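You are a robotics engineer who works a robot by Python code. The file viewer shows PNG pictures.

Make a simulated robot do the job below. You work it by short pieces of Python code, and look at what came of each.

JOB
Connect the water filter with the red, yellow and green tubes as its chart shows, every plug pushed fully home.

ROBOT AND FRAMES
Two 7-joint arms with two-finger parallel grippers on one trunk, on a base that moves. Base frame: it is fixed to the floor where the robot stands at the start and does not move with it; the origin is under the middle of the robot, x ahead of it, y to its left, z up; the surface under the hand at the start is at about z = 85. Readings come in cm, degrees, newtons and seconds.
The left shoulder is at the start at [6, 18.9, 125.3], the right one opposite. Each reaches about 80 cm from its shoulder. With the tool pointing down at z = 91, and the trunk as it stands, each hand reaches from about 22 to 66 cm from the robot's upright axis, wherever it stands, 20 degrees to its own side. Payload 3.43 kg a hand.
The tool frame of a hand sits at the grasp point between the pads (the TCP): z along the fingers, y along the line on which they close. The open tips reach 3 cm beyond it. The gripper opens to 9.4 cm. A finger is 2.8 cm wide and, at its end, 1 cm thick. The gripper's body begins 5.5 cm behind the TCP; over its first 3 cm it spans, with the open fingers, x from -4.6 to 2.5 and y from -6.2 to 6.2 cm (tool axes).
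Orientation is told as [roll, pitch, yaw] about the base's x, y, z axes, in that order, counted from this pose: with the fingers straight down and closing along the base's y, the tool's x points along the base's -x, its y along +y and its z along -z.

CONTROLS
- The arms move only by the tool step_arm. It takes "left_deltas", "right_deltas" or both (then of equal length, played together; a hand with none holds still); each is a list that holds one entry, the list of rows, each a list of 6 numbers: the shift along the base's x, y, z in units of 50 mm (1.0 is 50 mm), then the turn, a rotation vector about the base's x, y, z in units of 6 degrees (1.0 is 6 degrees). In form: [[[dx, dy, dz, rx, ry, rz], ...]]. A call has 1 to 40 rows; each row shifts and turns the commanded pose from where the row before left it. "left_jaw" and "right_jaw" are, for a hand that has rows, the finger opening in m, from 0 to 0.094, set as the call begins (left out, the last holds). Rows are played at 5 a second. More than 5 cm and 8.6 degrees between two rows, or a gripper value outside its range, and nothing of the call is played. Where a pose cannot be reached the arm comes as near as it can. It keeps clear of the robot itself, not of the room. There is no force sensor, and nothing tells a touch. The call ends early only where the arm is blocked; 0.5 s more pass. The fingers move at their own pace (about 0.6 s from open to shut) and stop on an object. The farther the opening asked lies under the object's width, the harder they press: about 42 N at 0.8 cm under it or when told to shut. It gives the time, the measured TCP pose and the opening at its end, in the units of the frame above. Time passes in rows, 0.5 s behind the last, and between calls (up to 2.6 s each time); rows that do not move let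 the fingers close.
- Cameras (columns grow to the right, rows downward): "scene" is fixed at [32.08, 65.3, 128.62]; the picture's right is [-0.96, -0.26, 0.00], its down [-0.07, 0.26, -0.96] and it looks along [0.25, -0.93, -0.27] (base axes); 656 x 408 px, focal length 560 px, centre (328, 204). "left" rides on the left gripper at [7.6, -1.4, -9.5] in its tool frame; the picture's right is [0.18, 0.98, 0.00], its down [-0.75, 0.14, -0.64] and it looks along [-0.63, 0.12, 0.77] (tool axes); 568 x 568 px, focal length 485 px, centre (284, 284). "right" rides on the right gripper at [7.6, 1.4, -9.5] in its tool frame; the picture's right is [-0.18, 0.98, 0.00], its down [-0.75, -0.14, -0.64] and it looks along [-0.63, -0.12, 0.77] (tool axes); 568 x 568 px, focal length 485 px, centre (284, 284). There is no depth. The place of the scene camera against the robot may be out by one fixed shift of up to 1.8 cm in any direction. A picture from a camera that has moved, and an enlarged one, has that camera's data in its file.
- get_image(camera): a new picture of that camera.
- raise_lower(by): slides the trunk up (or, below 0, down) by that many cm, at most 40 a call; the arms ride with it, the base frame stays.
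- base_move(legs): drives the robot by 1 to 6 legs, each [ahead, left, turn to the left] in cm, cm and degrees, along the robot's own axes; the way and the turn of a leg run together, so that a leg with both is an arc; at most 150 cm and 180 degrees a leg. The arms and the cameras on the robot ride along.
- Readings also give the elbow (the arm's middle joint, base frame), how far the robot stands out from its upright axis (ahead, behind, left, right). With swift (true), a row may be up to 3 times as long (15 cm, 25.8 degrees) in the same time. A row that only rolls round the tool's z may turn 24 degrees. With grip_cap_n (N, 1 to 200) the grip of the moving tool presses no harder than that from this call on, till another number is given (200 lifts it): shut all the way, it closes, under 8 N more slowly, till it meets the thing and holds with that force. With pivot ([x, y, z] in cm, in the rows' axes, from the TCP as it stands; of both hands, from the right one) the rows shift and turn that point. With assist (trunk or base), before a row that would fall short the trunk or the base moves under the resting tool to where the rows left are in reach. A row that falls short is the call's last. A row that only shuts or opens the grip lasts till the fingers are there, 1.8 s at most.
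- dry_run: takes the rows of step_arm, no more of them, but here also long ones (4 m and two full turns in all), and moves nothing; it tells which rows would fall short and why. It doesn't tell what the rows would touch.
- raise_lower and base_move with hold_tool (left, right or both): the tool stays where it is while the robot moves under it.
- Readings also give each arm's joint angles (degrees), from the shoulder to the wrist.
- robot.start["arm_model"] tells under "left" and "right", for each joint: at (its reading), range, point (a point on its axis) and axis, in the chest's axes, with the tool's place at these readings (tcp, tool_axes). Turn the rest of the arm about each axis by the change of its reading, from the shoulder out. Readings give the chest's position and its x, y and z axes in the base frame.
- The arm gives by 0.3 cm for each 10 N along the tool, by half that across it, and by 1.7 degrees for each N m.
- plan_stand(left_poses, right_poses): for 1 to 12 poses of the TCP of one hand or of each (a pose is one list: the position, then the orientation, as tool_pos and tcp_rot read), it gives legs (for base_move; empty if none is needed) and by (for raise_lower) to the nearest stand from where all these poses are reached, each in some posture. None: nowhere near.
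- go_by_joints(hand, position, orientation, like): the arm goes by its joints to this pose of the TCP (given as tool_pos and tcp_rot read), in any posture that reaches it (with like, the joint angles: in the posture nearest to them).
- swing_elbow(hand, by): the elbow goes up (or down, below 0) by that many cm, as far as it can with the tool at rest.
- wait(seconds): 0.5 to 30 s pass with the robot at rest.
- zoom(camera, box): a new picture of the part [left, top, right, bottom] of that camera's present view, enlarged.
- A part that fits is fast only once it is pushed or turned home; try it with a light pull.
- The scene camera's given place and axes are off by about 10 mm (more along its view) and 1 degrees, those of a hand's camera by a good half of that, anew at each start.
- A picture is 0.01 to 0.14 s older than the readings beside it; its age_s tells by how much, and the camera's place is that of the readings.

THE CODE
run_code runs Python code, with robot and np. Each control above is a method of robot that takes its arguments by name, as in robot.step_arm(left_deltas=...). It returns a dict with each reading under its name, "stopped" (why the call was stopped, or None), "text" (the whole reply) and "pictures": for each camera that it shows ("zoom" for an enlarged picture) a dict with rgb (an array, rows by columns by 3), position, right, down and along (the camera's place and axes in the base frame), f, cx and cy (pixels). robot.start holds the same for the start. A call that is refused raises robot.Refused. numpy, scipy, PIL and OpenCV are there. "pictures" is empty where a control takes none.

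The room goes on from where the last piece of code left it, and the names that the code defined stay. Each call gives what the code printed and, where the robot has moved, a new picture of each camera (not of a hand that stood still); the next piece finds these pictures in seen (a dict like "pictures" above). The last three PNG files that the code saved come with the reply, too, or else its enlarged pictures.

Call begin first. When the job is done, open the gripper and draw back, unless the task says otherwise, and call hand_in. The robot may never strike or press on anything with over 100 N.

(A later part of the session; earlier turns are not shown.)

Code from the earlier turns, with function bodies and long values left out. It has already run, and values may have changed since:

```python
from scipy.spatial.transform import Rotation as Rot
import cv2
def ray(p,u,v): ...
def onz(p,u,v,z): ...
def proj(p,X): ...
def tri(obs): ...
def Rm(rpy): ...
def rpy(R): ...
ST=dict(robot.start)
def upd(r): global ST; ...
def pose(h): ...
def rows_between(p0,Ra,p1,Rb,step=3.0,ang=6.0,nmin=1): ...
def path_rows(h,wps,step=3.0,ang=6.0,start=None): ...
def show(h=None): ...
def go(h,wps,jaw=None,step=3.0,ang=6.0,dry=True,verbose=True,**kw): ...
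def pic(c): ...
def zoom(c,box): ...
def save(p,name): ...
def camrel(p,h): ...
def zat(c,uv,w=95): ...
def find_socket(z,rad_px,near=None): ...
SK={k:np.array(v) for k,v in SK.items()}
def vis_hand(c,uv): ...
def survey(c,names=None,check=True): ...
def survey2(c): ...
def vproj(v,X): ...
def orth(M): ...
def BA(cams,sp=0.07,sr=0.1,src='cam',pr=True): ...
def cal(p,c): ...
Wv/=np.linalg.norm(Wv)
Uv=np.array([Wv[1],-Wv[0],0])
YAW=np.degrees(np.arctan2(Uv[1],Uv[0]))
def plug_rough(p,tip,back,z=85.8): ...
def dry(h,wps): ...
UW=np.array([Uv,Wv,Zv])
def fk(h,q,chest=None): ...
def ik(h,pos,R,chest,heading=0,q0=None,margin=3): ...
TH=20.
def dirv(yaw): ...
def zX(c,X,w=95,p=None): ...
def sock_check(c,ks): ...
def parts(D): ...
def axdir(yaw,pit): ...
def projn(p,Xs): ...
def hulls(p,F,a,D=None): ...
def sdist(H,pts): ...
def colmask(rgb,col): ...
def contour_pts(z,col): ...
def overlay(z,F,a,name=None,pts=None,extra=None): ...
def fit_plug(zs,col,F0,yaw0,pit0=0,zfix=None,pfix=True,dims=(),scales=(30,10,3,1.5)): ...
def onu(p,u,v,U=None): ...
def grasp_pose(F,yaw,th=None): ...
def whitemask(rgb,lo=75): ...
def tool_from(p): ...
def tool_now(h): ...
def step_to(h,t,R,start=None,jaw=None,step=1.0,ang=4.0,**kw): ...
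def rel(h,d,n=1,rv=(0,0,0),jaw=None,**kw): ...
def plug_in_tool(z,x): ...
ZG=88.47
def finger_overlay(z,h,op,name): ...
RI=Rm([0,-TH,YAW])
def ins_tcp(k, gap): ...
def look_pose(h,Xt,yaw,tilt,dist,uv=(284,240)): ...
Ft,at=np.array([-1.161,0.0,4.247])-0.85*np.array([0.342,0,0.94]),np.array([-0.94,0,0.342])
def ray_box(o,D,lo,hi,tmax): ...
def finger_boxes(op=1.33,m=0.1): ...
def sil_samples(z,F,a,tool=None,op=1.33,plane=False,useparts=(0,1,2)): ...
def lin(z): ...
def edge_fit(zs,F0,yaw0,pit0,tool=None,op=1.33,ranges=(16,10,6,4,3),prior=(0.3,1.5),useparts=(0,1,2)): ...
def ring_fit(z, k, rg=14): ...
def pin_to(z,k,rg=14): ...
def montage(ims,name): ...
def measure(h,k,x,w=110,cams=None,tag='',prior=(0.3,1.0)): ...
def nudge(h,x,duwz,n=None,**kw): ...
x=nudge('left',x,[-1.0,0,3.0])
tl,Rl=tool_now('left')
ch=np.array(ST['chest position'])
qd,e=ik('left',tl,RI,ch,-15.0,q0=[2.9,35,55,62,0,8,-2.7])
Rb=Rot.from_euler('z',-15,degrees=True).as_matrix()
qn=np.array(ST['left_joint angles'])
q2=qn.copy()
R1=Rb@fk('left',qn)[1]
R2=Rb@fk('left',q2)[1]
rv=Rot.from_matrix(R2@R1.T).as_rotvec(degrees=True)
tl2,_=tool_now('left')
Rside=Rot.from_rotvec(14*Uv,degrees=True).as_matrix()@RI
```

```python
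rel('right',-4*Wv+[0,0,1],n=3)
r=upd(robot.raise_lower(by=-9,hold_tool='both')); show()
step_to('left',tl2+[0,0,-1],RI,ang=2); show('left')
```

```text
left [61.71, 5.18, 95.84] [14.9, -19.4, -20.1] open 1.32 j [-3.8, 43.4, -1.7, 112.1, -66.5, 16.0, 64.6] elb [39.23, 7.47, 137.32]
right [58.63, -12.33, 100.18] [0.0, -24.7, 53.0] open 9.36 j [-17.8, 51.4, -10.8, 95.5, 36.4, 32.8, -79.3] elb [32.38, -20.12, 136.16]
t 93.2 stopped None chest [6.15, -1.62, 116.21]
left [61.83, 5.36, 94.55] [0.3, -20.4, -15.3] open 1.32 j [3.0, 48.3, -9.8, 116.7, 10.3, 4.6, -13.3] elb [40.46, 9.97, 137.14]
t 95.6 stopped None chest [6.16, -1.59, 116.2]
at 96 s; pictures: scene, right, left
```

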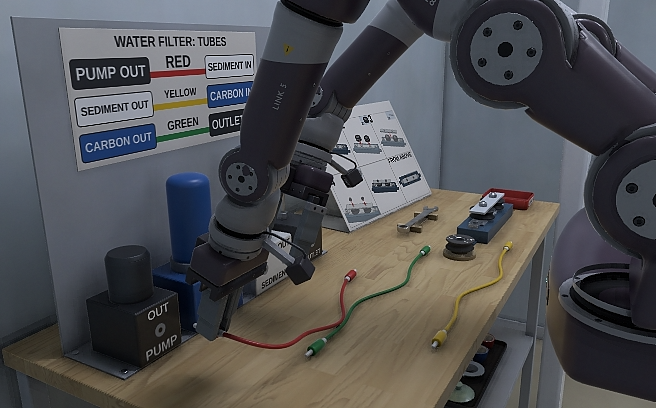

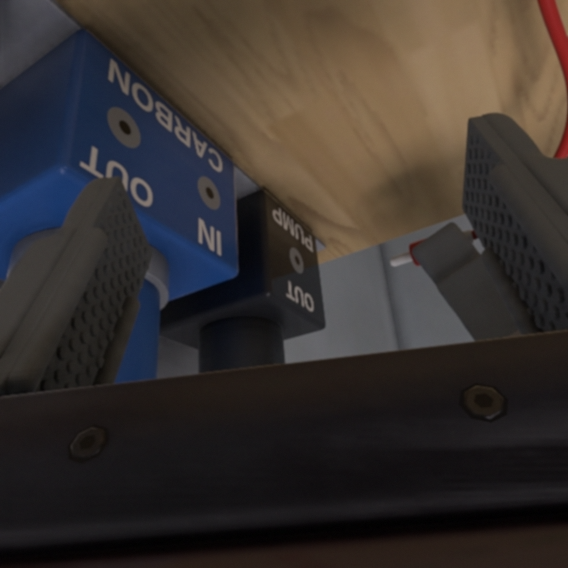

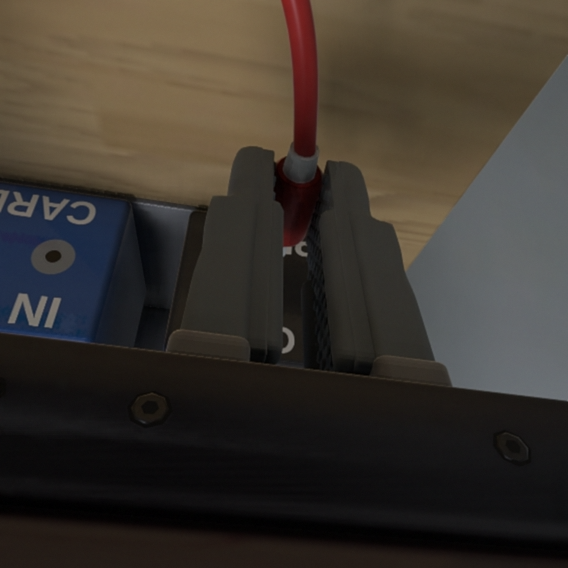

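```python
r=upd(robot.swing_elbow(hand='left',by=-3)); show('left')
Ft=np.array([-1.6,-0.05,3.53])
def approach(h,k,Ft,gap,R=None,step=1.0):
    R=RI if R is None else R
    t=SK[k]-(1.4+gap)*Uv-R@Ft
    step_to(h,t,R,step=step); show(h)
    t,Rn=tool_now(h); a=Rn@at
    return np.r_[t+Rn@Ft,np.degrees(np.arctan2(a[1],a[0])),np.degrees(np.arcsin(a[2]))]
x=approach('left','pump',Ft,1.5)
rel('right',3*Wv+[0,0,-1],n=3)
x,tip=measure('left','pump',x)
```

```text
left [61.8, 5.37, 94.52] [-0.2, -19.9, -15.2] open 1.32 j [3.2, 19.0, 44.6, 82.2, 4.9, 14.1, -8.0] elb [37.28, 10.58, 134.4]
t 97.6 stopped None chest [6.08, -1.49, 115.37]
left [66.75, 3.86, 92.11] [-0.1, -19.8, -15.2] open 1.32 j [2.8, 32.3, 39.5, 70.0, 3.4, 18.3, -6.1] elb [40.64, 9.85, 130.62]
t 99.3 stopped None chest [6.13, -1.5, 115.42]
 ring right [ 7.206 -3.885] -0.58 0.33
 ring scene [0.019 0.148] -0.46 0.21
F [-2.887  0.01  -0.107] tip [-1.487  0.023 -0.114] dyaw 0.54 pit -0.26 [(71, 0.47), (26, 0.55)]
  in tool [-1.588 -0.102  3.466] tool uwz [-5.562  0.126  2.607]
at 100 s; pictures: scene, right, left, a.png, b.png
```

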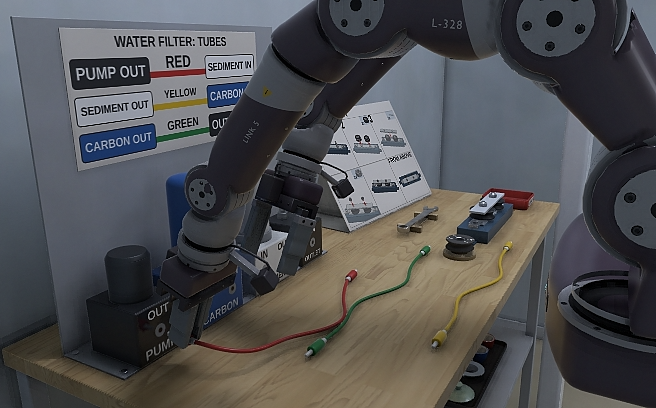

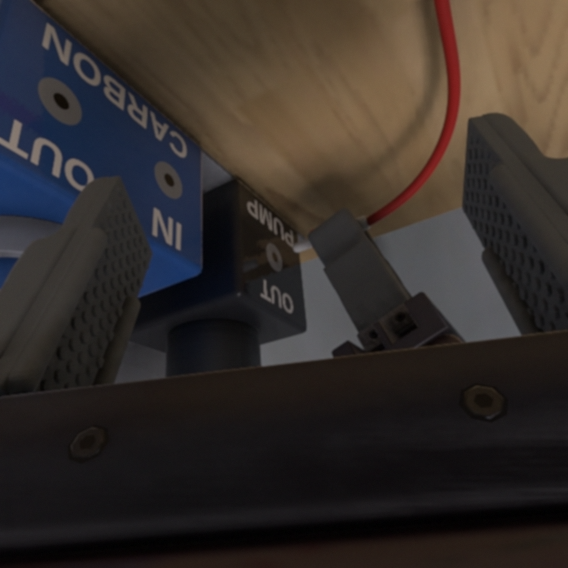

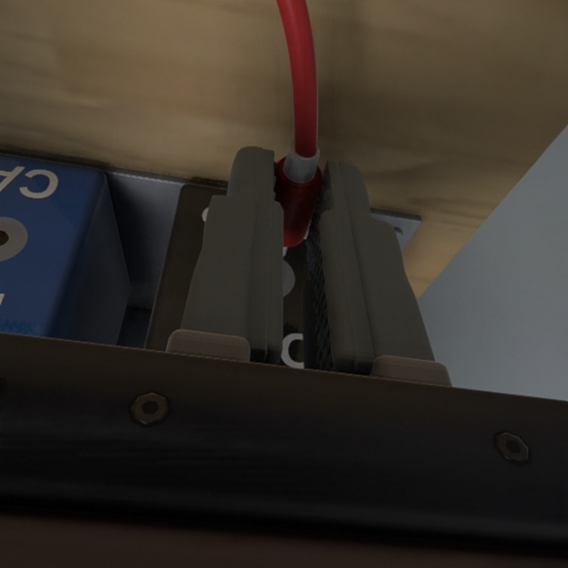

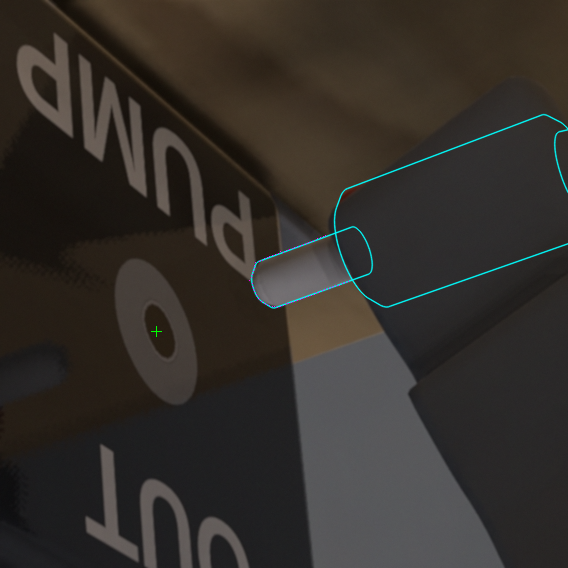

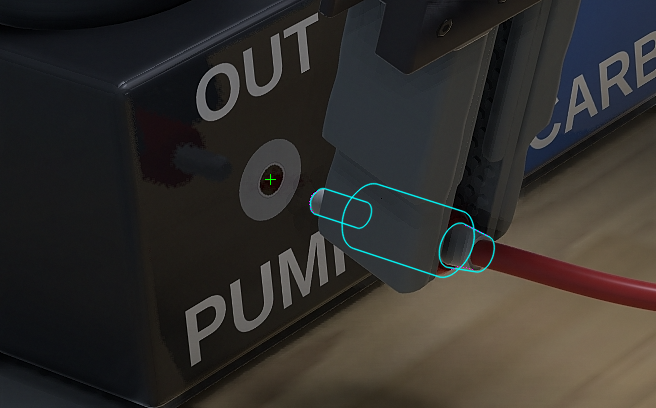

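```python
x=nudge('left',x,[-0.3-tip[0],-tip[1],-tip[2]])
x,tip=measure('left','pump',x); show('left')
```

```text
ring right [ 6.792 -3.855] -0.73 0.26
 ring scene [-0.108 -0.038] -0.63 0.32
F [-1.691 -0.027  0.06 ] tip [-0.291 -0.012  0.053] dyaw 0.63 pit -0.31 [(75, 0.48), (25, 0.55)]
  in tool [-1.614 -0.06   3.505] tool uwz [-4.403  0.047  2.804]
left [67.88, 3.67, 92.25] [-0.1, -19.9, -15.2] open 1.32 j [2.7, 34.5, 37.8, 67.4, 3.0, 20.3, -5.4] elb [41.01, 9.61, 130.24]
t 101.4 stopped None chest [6.1, -1.48, 115.42]
at 102 s; pictures: scene, left, a.png, b.png
```

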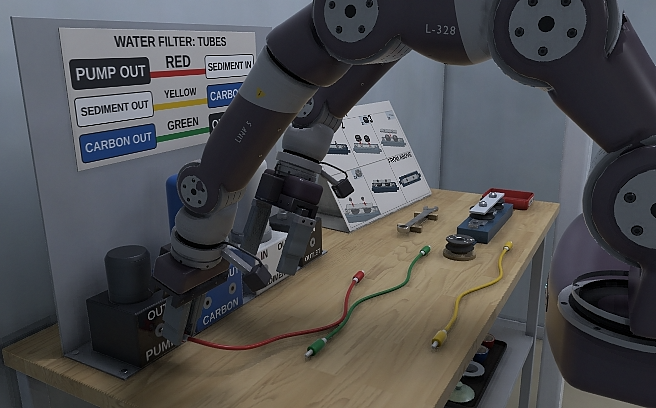

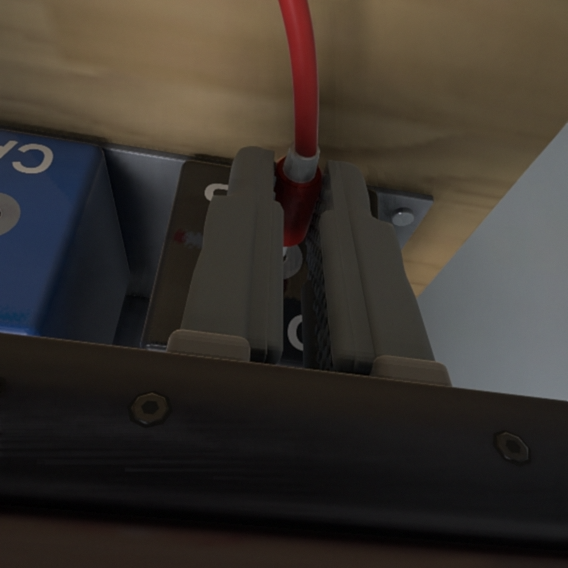

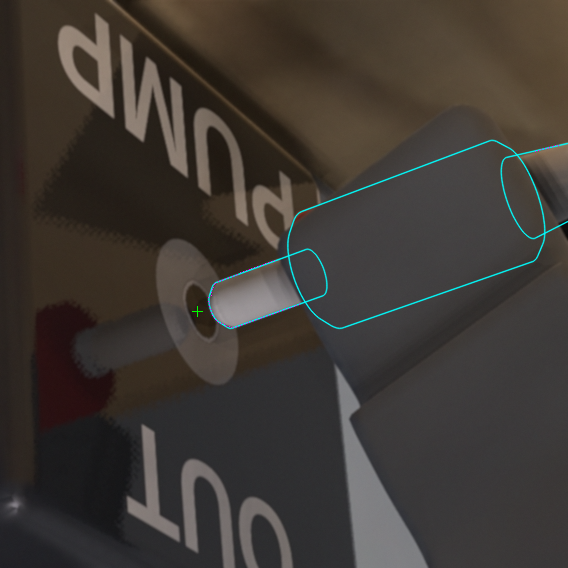

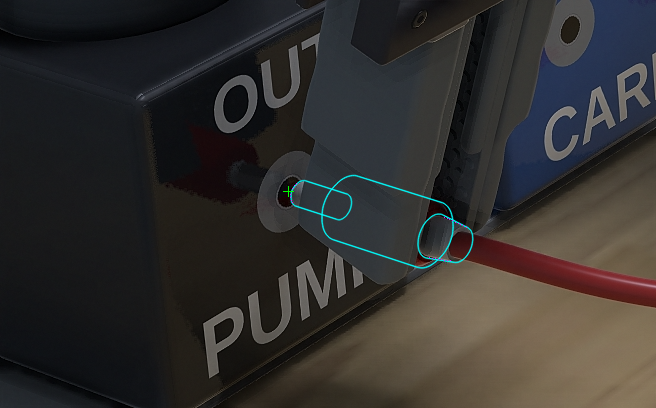

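```python
def peek(h,k,x,w=110,ring=False):
    o='right' if h=='left' else 'left'
    t,R=tool_now(h); tr,Rr2=pose(h)
    print('tool uwz cam',UW@(t-SK[k]),'read',UW@(tr-SK[k]),rpy(R),'open',ST[h+'_opening'],'expected F',UW@(x[:3]-SK[k]))
    ims=[]
    for c in (o,'scene'):
        z=zX(c,SK[k]-1.8*Uv,w=w); ims.append(z)
    z=zX(h,t+R@np.array([-0.2,0,3.0]),w=150); ims.append(z)
    for z,n in zip(ims,'abc'): save(z,n+'.png')
    return ims
x=nudge('left',x,[0.15,0.01,-0.04]); 
x=nudge('left',x,[0.8,0,0],n=4)
ims=peek('left','pump',x)
```

```text
tool uwz cam [-3.67   0.15   2.629] read [-3.663  0.022  2.697] [ -0.093 -19.711 -15.198] open 1.32 expected F [-0.741 -0.017  0.02 ]
at 105 s; pictures: scene, left, a.png, b.png, c.png
```

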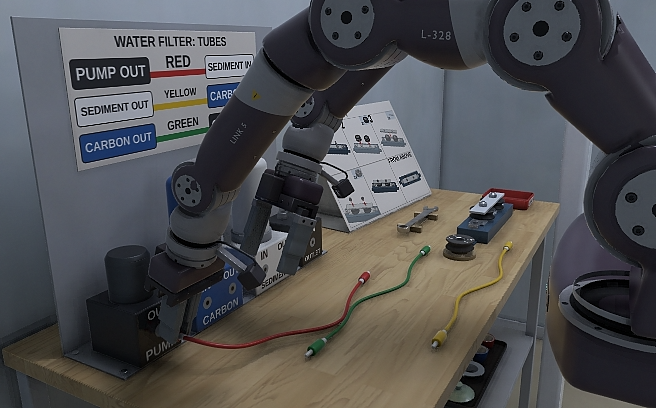

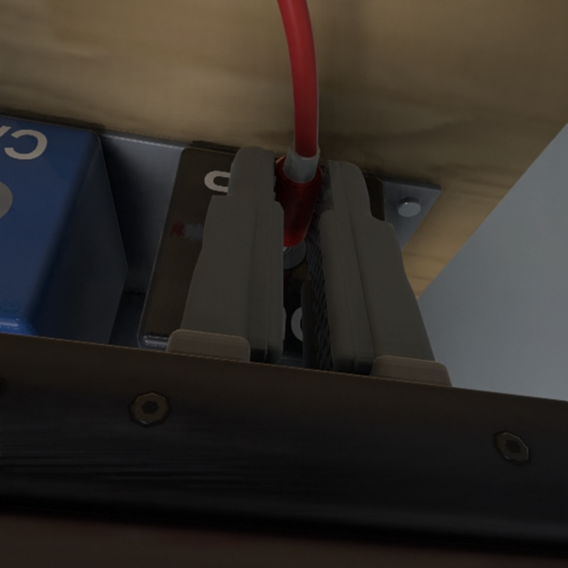

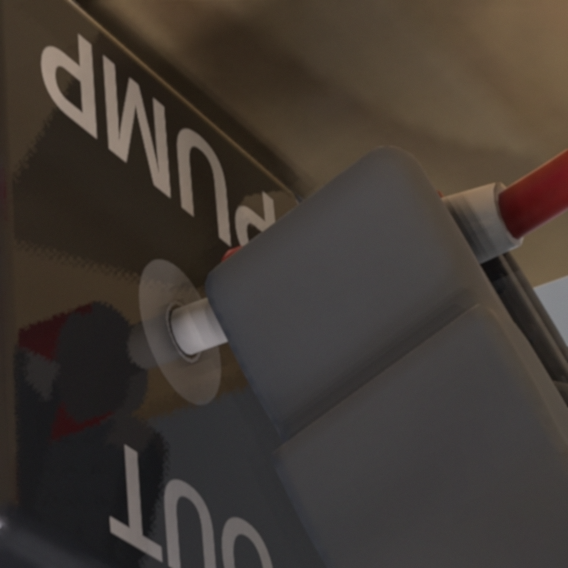

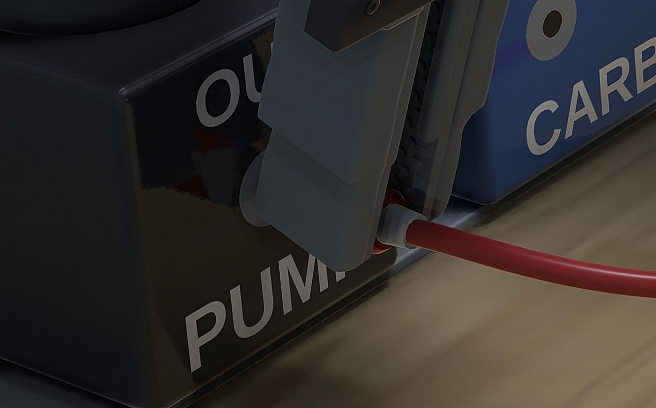

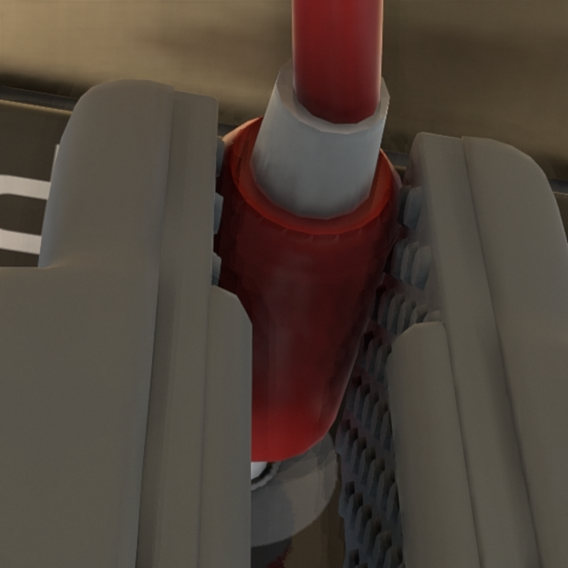

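```python
def track(z0,z1,box):
    a=cv2.cvtColor(np.asarray(z0['rgb']).astype(np.uint8),cv2.COLOR_RGB2GRAY).astype(np.float32); b=cv2.cvtColor(np.asarray(z1['rgb']).astype(np.uint8),cv2.COLOR_RGB2GRAY).astype(np.float32)
    l,t,r_,bt=box; m=cv2.matchTemplate(b,a[t:bt,l:r_],cv2.TM_CCOEFF_NORMED); j,i=np.unravel_index(m.argmax(),m.shape)
    return np.array([i-l-(z1['cx']-z0['cx']),j-t-(z1['cy']-z0['cy'])]),round(float(m.max()),2)
zref=ims[0]; du=proj(zref,SK['pump']-3*Uv)-proj(zref,SK['pump']-4*Uv); print('px per cm',du)
for d in (0.4,0.4,0.2):
    x=nudge('left',x,[d,0,0],n=3)
    ims=peek('left','pump',x)
    s,m=track(zref,ims[0],(455,185,535,260)); print('collar moved',s,m,s@du/(du@du))
```

```text
px per cm [-74.761  27.261]
tool uwz cam [-3.36  0.12  2.96] read [-3.298  0.089  2.727] [ -0.146 -19.78  -15.356] open 1.32 expected F [-0.341 -0.017  0.02 ]
collar moved [-27.  10.] 0.99 0.36181552802338823
tool uwz cam [-3.193  0.09   2.756] read [-3.15   0.077  2.797] [ -0.153 -19.313 -15.217] open 1.32 expected F [ 0.059 -0.017  0.02 ]
collar moved [-41.6  16.2] 0.98 0.5608760361773051
tool uwz cam [-2.805  0.049  2.776] read [-2.903 -0.033  2.727] [ -0.206 -19.488 -15.311] open 1.32 expected F [ 0.259 -0.017  0.02 ]
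collar moved [-63.6  23.2] 0.97 0.8507459102720929
at 111 s; pictures: scene, left, a.png, b.png, c.png
```

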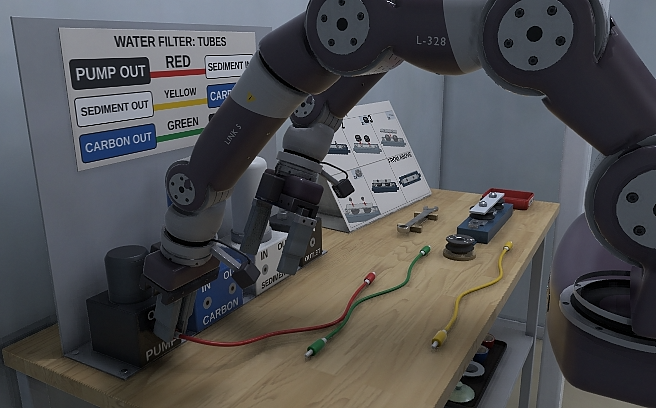

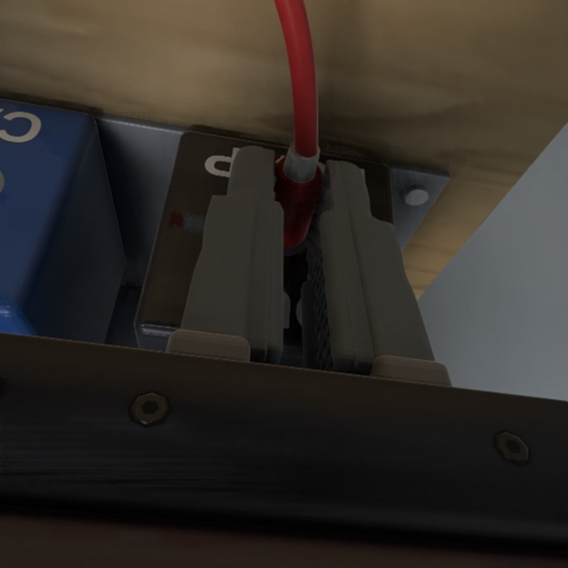

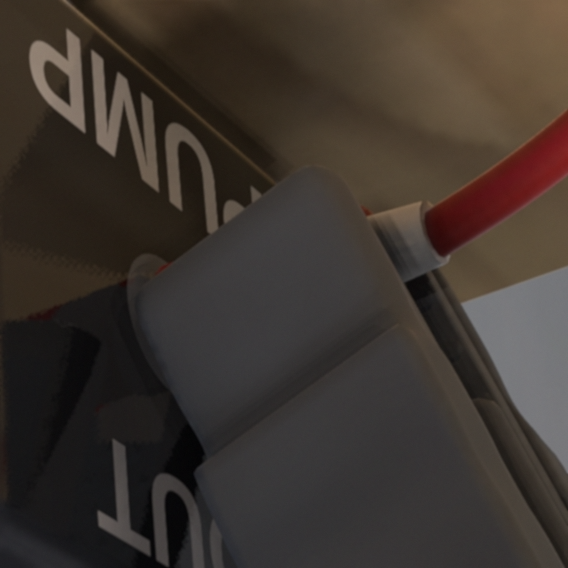

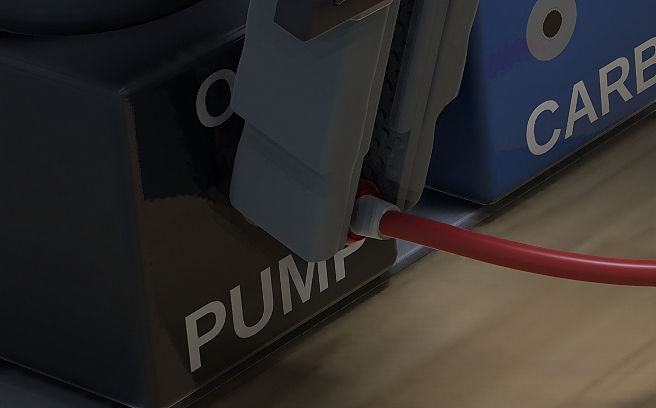

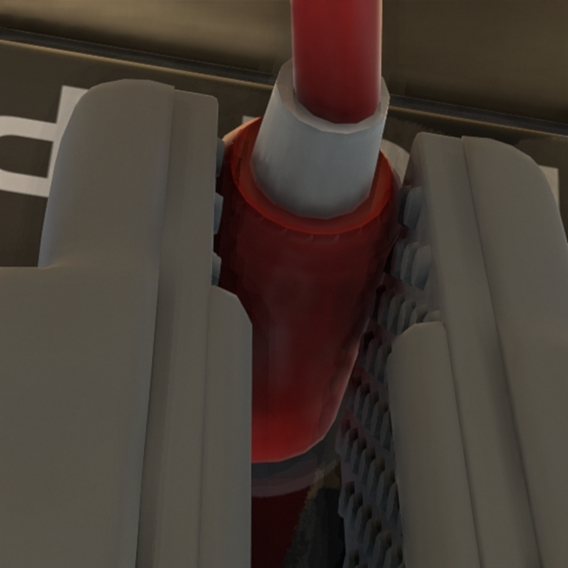

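```python
x=nudge('left',x,[0.2,0,0],n=3)
ims=peek('left','pump',x)
s,m=track(zref,ims[0],(455,185,535,260)); print('collar moved',s,m,s@du/(du@du))
```

```text
tool uwz cam [-2.767  0.179  2.817] read [-2.646  0.244  2.707] [ -0.094 -19.424 -15.172] open 1.32 expected F [ 0.459 -0.017  0.02 ]
collar moved [-74.6  27.2] 0.97 0.9978333475768298
at 112 s; pictures: scene, a.png, b.png, c.png
```

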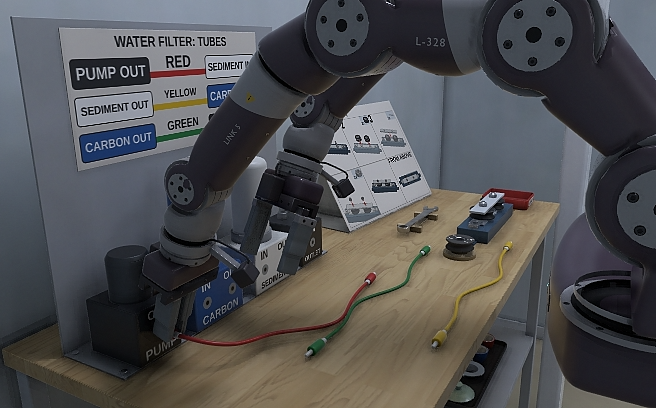

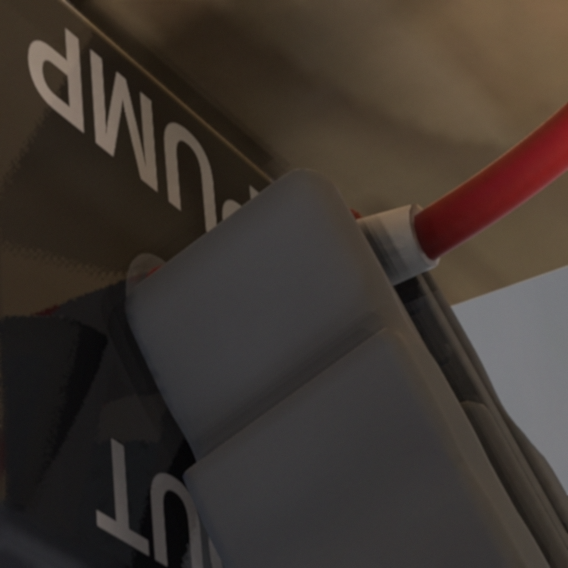

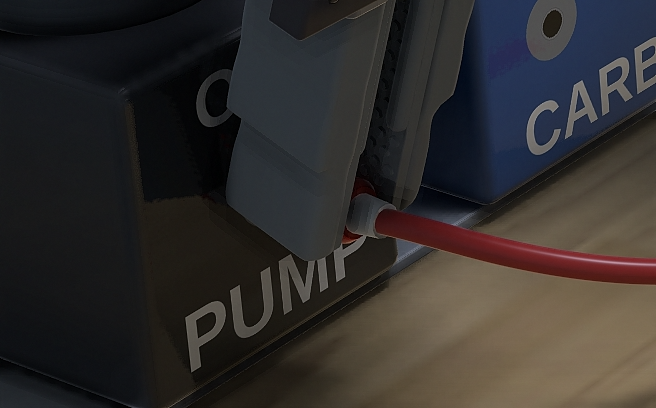

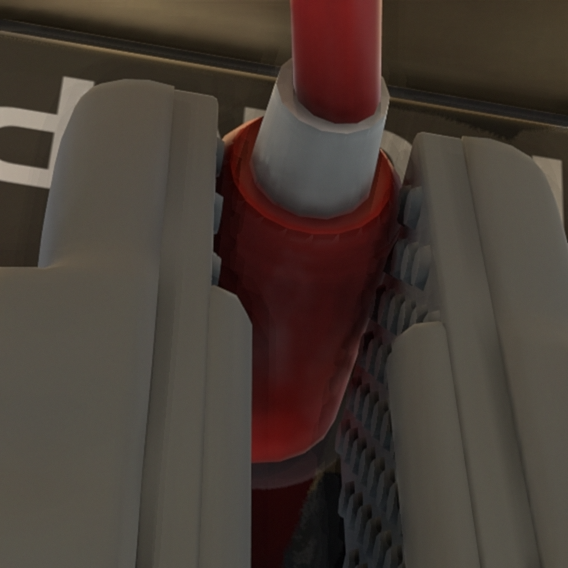

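```python
x=nudge('left',x,[0.2,0,0],n=3)
ims=peek('left','pump',x)
s,m=track(zref,ims[0],(455,185,535,260)); print('collar moved',s,m,s@du/(du@du))
overlay(pin_to(ims[0],'pump') if False else dict(ims[0],cx=ims[0]['cx']+6.8,cy=ims[0]['cy']-3.9),SK['pump'],Uv,'a.png'); overlay(ims[1],SK['pump'],Uv,'b.png');
```

```text
tool uwz cam [-2.659  0.111  2.74 ] read [-2.633  0.237  2.717] [ -0.115 -19.222 -15.206] open 1.32 expected F [ 0.659 -0.017  0.02 ]
collar moved [-76.8  26. ] 0.96 1.0186408340084048
at 113 s; pictures: scene, c.png, a.png, b.png
```

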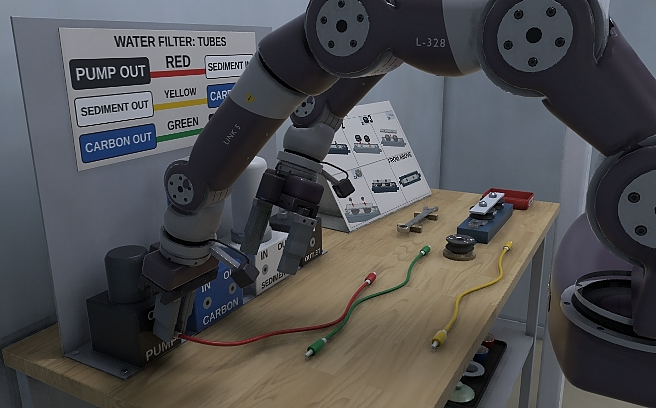

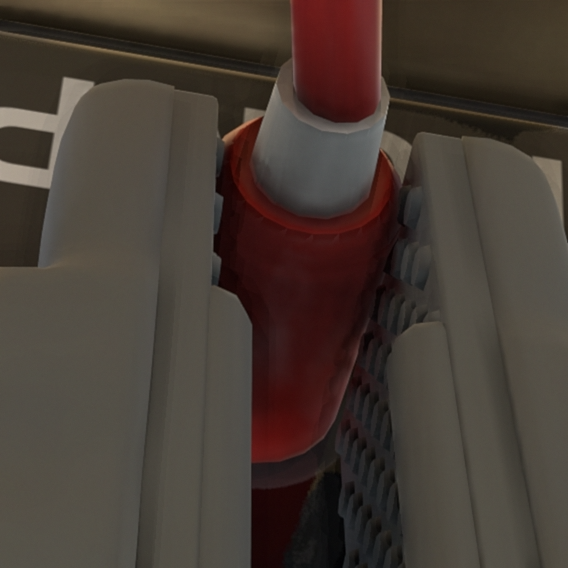

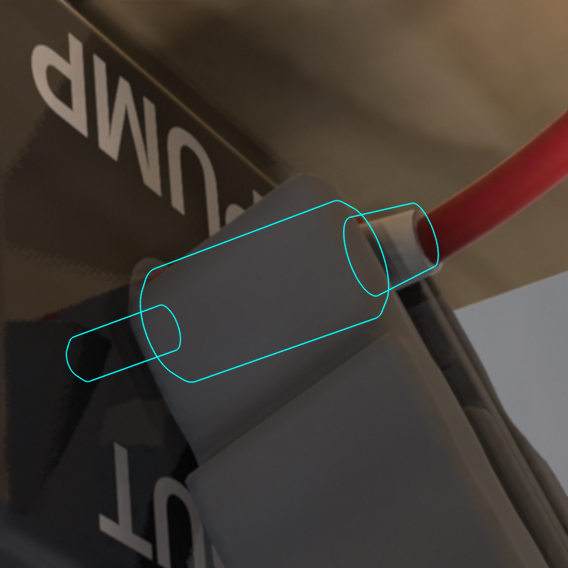

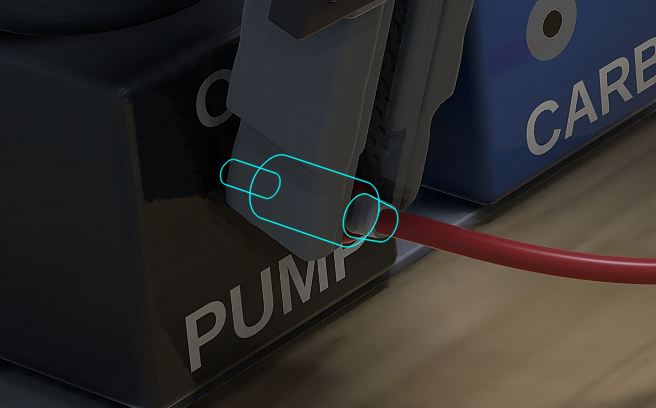

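```python
def collar(h,k,zref,box):
    o=zref['cam']; z=zX(o,SK[k]-1.8*Uv,w=110); du=proj(zref,SK[k]-3*Uv)-proj(zref,SK[k]-4*Uv)
    s,m=track(zref,z,box); print('collar',s,m,round(s@du/(du@du),3)); return z
zhome=ims[0]; box=(370,200,450,280)
x=nudge('left',x,[-0.6,0,0],n=3); collar('left','pump',zhome,box)
x=nudge('left',x,[-0.2,0,0],n=2); collar('left','pump',zhome,box)
x=nudge('left',x,[0.65,0,0],n=3); collar('left','pump',zhome,box)
x=nudge('left',x,[-0.35,0,0],n=2); collar('left','pump',zhome,box)
rel('left',[0,0,0],n=3,jaw=0.032)
rel('left',-1.8*Uv+[0,0,5],n=5); show('left')
zs_=[pin_to(zX(c,SK['pump']-1.8*Uv),'pump') for c in ('right','scene')]
xf,q,E=edge_fit(zs_,SK['pump'].copy(),YAW,0,useparts=(1,2)); print(UW@(xf[:3]-SK['pump']),xf[3]-YAW,xf[4],q)
save(zs_[0],'a.png');save(zs_[1],'b.png')
```

```text
collar [10.3  0.4] 0.99 -0.121
collar [14.7 -2. ] 0.99 -0.183
collar [-1.  -0.5] 0.99 0.01
collar [7.7 1.4] 0.99 -0.085
left [67.89, 3.69, 97.24] [0.1, -20.0, -15.4] open 3.23 j [2.7, 29.0, 35.6, 69.9, 2.1, 25.3, -4.7] elb [39.48, 9.97, 133.12]
t 118.2 stopped None chest [6.19, -1.55, 115.52]
 ring right [ 0.024 -4.104] -1.03 0.51
 ring scene [-0.197  0.042] -0.53 0.27
[0.162 0.003 0.005] 0.5039876141751183 -0.22244070939239619 [(241, 0.52), (102, 0.49)]
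at 118 s; pictures: scene, left, a.png, b.png
```

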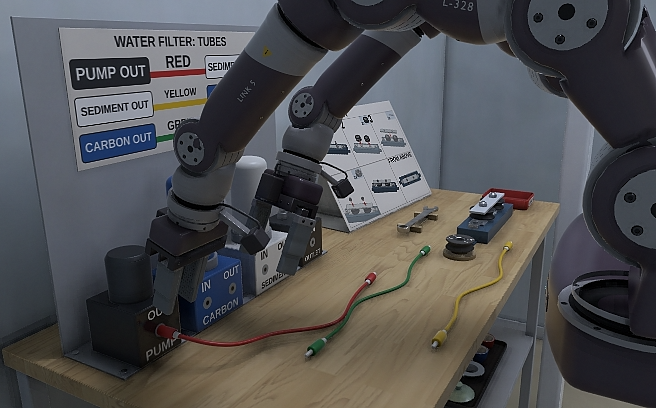

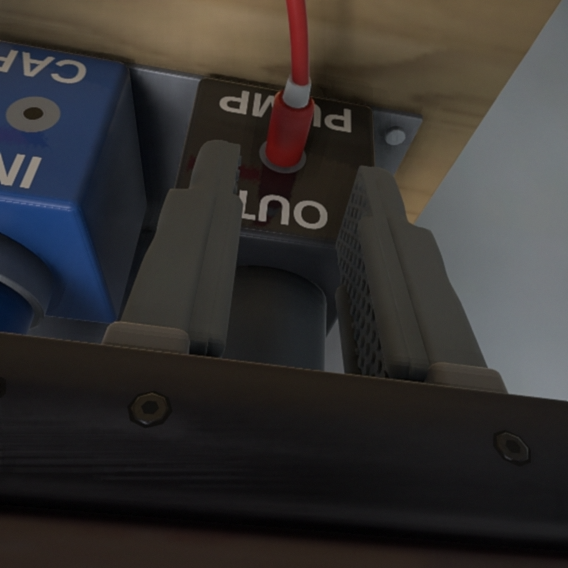

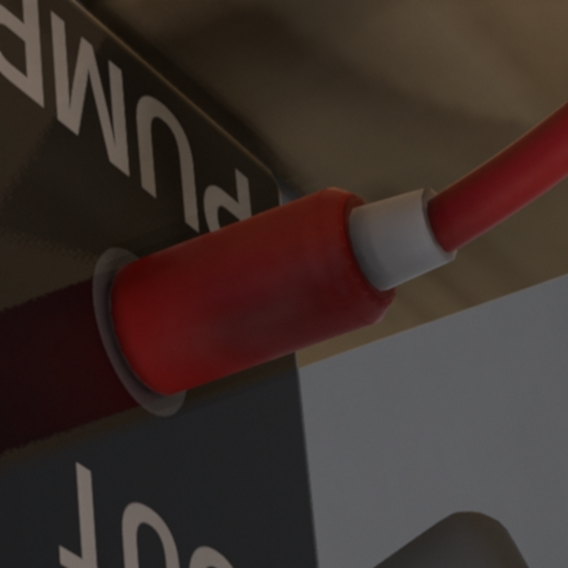

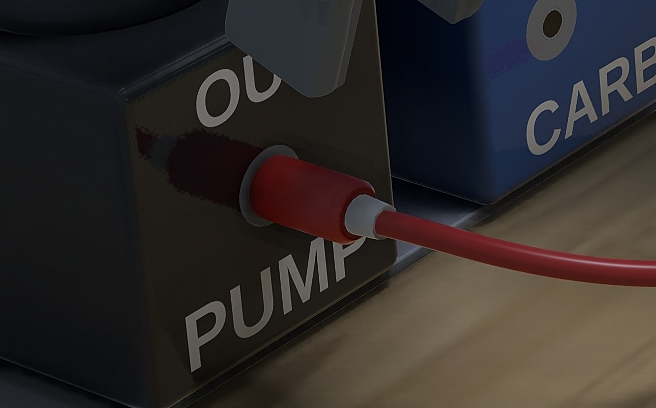

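```python
overlay(zs_[0],SK['pump'],Uv,'a.png'); overlay(zs_[1],SK['pump'],Uv,'b.png')
def uwz(u,w,z): return u*Uv+w*Wv+np.array([0,0,z])
go('right',[(uwz(52,-8,104),[0,-15,YAW+20]),(uwz(46,-16,104),[0,-10,YAW-30])])
go('left',[(uwz(58,22,106),RI)])
```

```text
right [40.18, -27.53, 104.18] [-0.3, -10.3, -45.2] open 9.36 j [-8.4, 20.1, -5.1, 131.0, -14.6, 26.7, 51.0] elb [19.48, -22.92, 144.71]
t 122.5 stopped None chest [6.05, -1.65, 115.64]
left [61.77, 5.85, 105.98] [-0.1, -19.9, -14.8] open 3.23 j [4.4, 8.5, 36.3, 85.1, 3.0, 30.1, -6.5] elb [32.06, 12.17, 140.15]
t 123.9 stopped None chest [6.05, -1.65, 115.64]
at 124 s; pictures: scene, right, left, a.png, b.png
```

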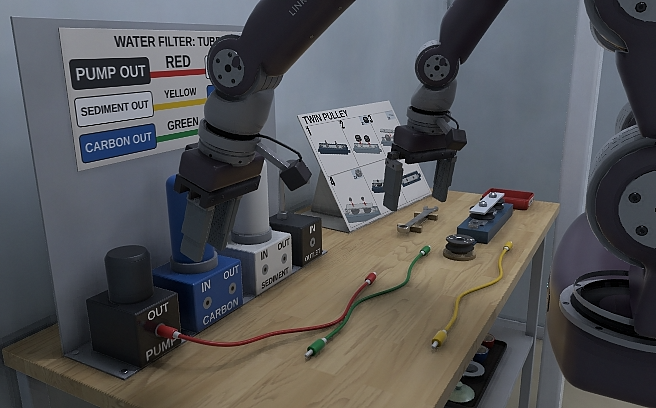

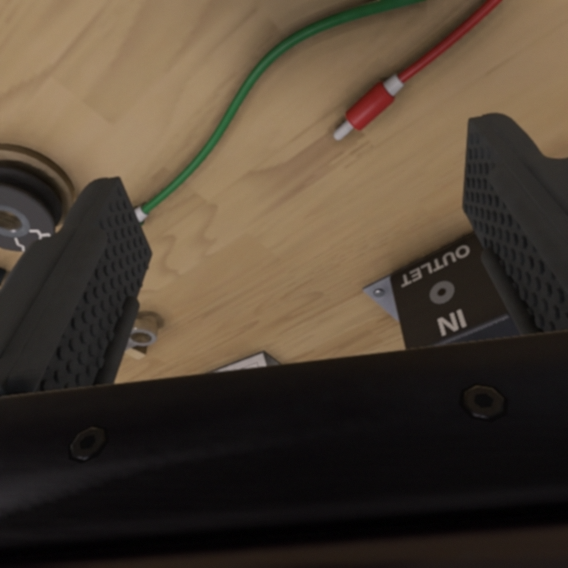

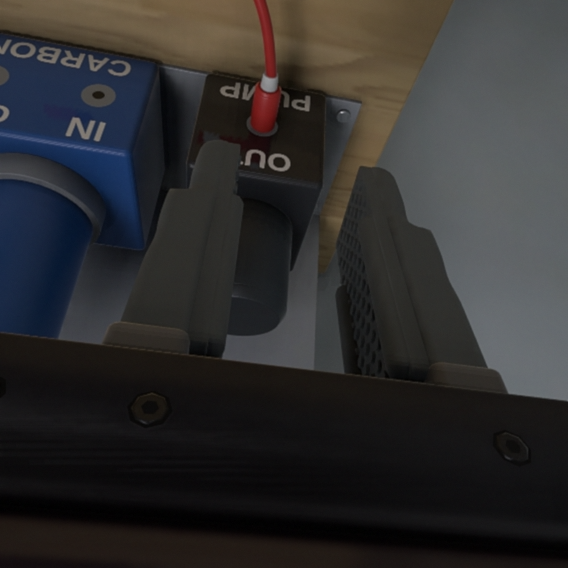

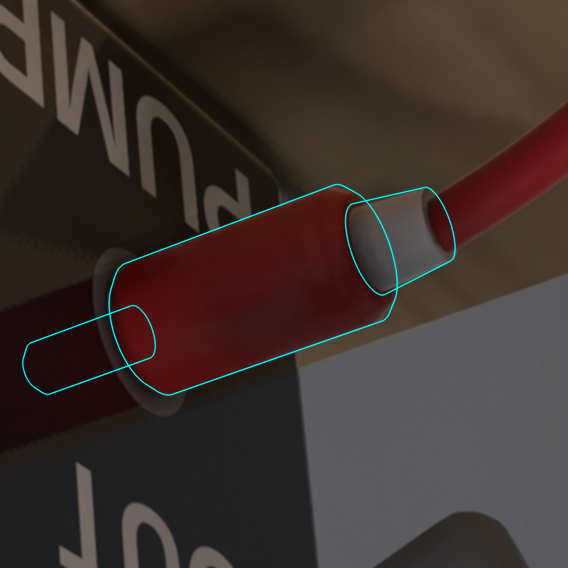

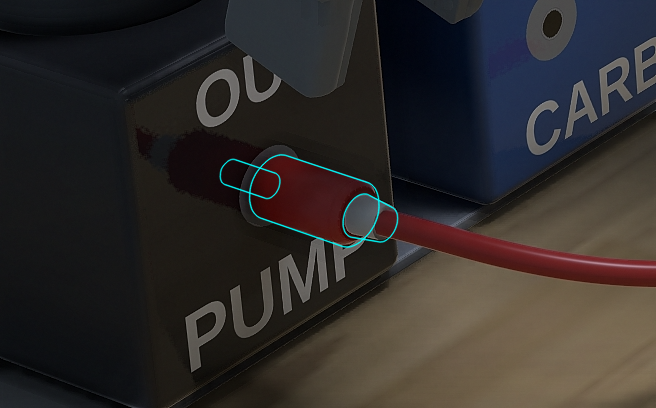

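```python
ZP=85.82
def locate(h,col,tip,back,p=None,w=150,name='a.png'):
    p=p or cal(pic(h),h); a,b,yaw,Lg=plug_rough(p,tip,back,ZP); F=a-1.4*dirv(yaw)
    return refine(h,col,np.r_[F,yaw,0],w,name)
def refine(h,col,x,w=190,name='b.png'):
    z=zX(h,x[:3]-1.0*dirv(x[3]),w=w)
    xn,q,Ps=fit_plug([z],col,x[:3],x[3],zfix=ZP)
    overlay(z,xn[:3],axdir(*xn[3:5]),name,Ps[0]); print('plug',xn,'uwz',UW@xn[:3],q)
    return xn,z
x,z=locate('right','red',(336,139),(402,81))
t,R=grasp_pose(x[:3],x[3])
go('right',[(t+[0,0,9],R),(t+[0,0,3.5],R)],jaw=0.04,step=2)
x,z=refine('right','red',x)
```

```text
plug [ 48.426 -31.569  85.818 -96.686   0.001] uwz [ 54.968 -17.895  85.818] [(306, 1.14)]
right [48.7, -28.7, 91.9] [0.0, -20.2, -96.7] open 3.97 j [-14.6, 49.7, 0.5, 100.9, -35.4, 36.4, 126.4] elb [33.44, -21.51, 133.45]
t 126.7 stopped None chest [6.09, -1.64, 115.64]
plug [ 48.363 -31.519  85.815 -97.9    -0.006] uwz [ 54.894 -17.863  85.815] [(378, 2.09)]
at 127 s; pictures: scene, right, a.png, b.png
```

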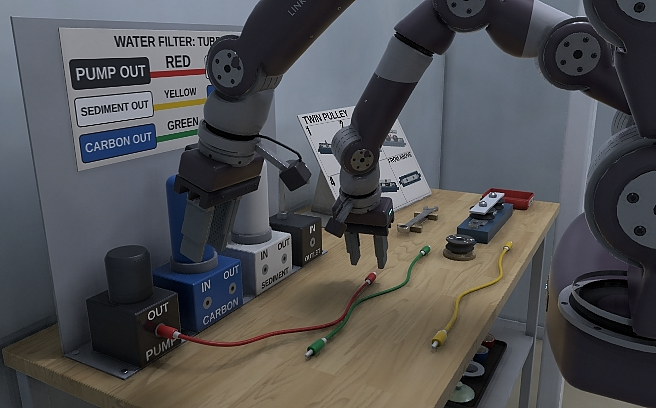

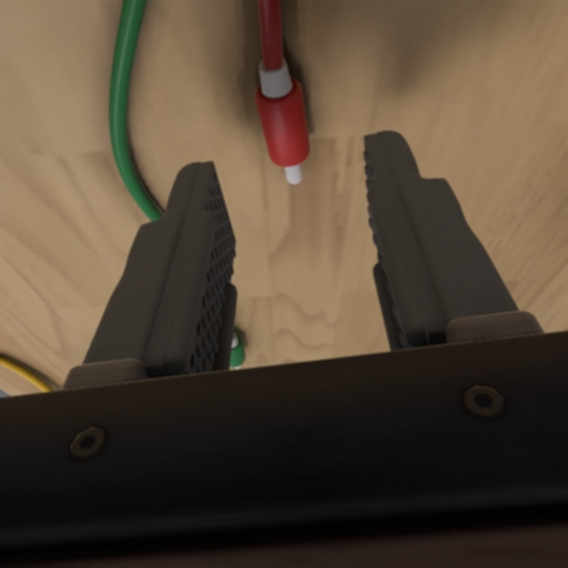

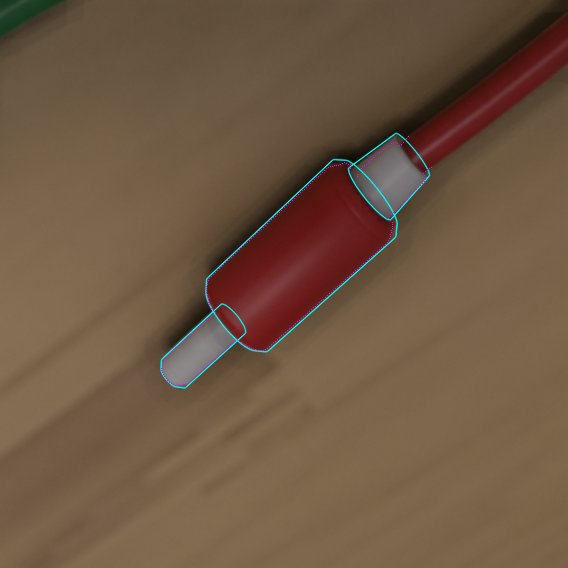

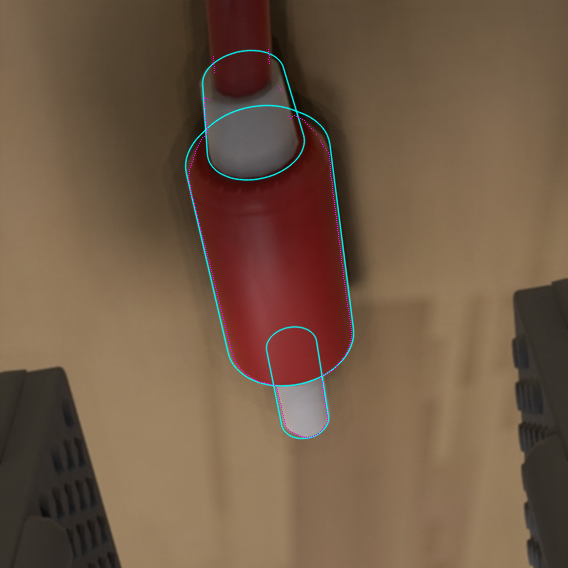

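```python
def tool_best(h):
    t,R=tool_now(h); t2,R2=pose(h); return (t+t2)/2,R
def grab(h,x,z,col):
    t,R=grasp_pose(x[:3],x[3]); ts,Rs=tool_from(z); ts[2]=(ts[2]+pose(h)[0][2])/2
    step_to(h,t+[0,0,1.0],R,start=(ts,Rs))
    x2,z2=refine(h,col,x,w=230,name='a.png'); ts,Rs=tool_from(z2); zt=(ts[2]+pose(h)[0][2])/2
    t2,_=grasp_pose(x2[:3],x[3]); d=t2-ts; d[:2]*=0.6; d[2]=ZG-zt; print('final shift',d)
    if np.linalg.norm(d[:2])>0.5: print('large shift, stop'); return
    rel(h,d,n=2); show(h)
    rel(h,[0,0,0],n=3,jaw=0.0); show(h)
    t,R=tool_now(h); save(zX(h,t+R@np.array([-0.2,0,3.0]),w=150),'b.png')
    return True
grab('right',np.r_[x[:3],-97.4,0],z,'red')
rel('right',[0,0,2.0],n=3); show('right')
```

```text
plug [ 48.386 -31.583  85.815 -98.032  -0.008] uwz [ 54.932 -17.919  85.815] [(314, 1.55)]
final shift [ 0.02  0.02 -1.06]
right [48.67, -28.82, 88.5] [-0.1, -19.6, -97.0] open 3.97 j [-14.2, 53.6, 2.5, 98.8, -37.8, 33.2, 129.6] elb [34.54, -21.86, 130.89]
t 128.7 stopped None chest [6.06, -1.64, 115.64]
right [48.7, -28.85, 88.47] [-0.2, -19.6, -97.0] open 1.27 j [-14.2, 53.6, 2.5, 98.7, -37.7, 33.2, 129.5] elb [34.74, -21.68, 130.8]
t 129.7 stopped None chest [6.07, -1.64, 115.64]
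right [48.5, -29.01, 90.52] [-0.2, -19.6, -97.0] open 1.26 j [-14.1, 50.8, 1.9, 100.1, -35.9, 34.9, 127.2] elb [34.01, -21.77, 132.55]
t 130.7 stopped None chest [6.06, -1.63, 115.64]
at 131 s; pictures: scene, right, a.png, b.png
```

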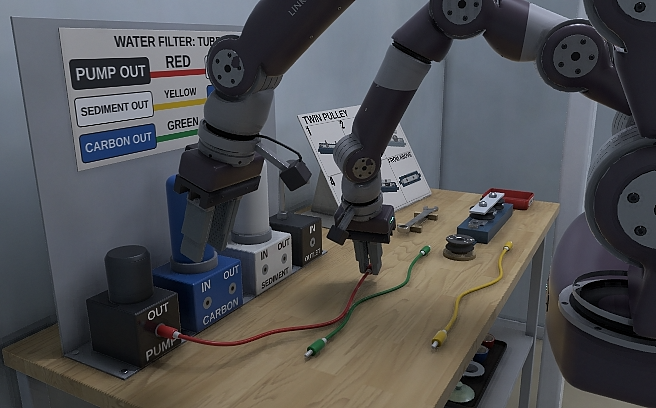

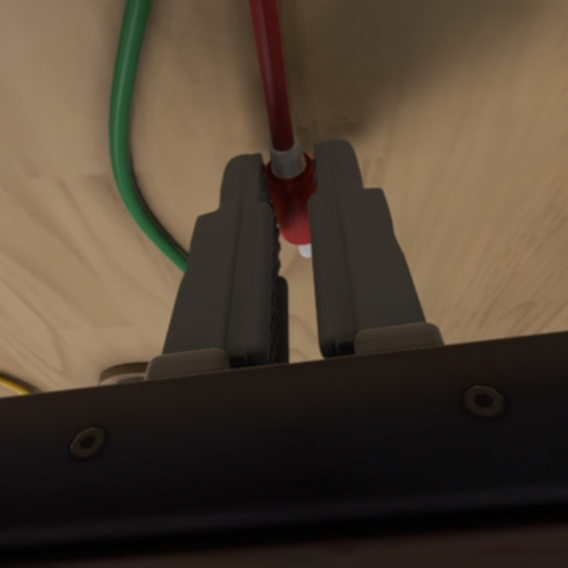

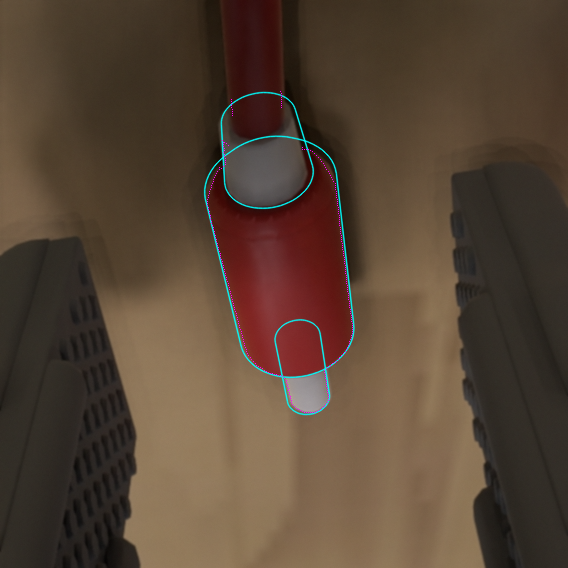

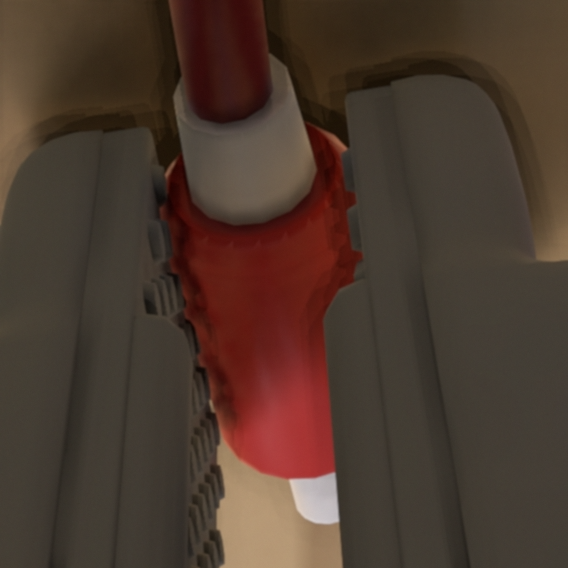

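```python
t0,Rg=tool_now('right')
go('right',[(t0+[0,0,3],Rg),(ins_tcp('sin',3.0)+[0,0,1],RI),(ins_tcp('sin',3.0),RI)],step=1.2,ang=4.5)
```

```text
right [58.83, -19.49, 92.19] [0.2, -20.4, -15.3] open 1.26 j [-19.8, 53.5, -2.4, 95.5, -26.0, 15.5, 44.1] elb [33.91, -19.14, 132.37]
t 135.8 stopped None chest [6.09, -1.62, 115.64]
at 136 s; pictures: scene, right
```

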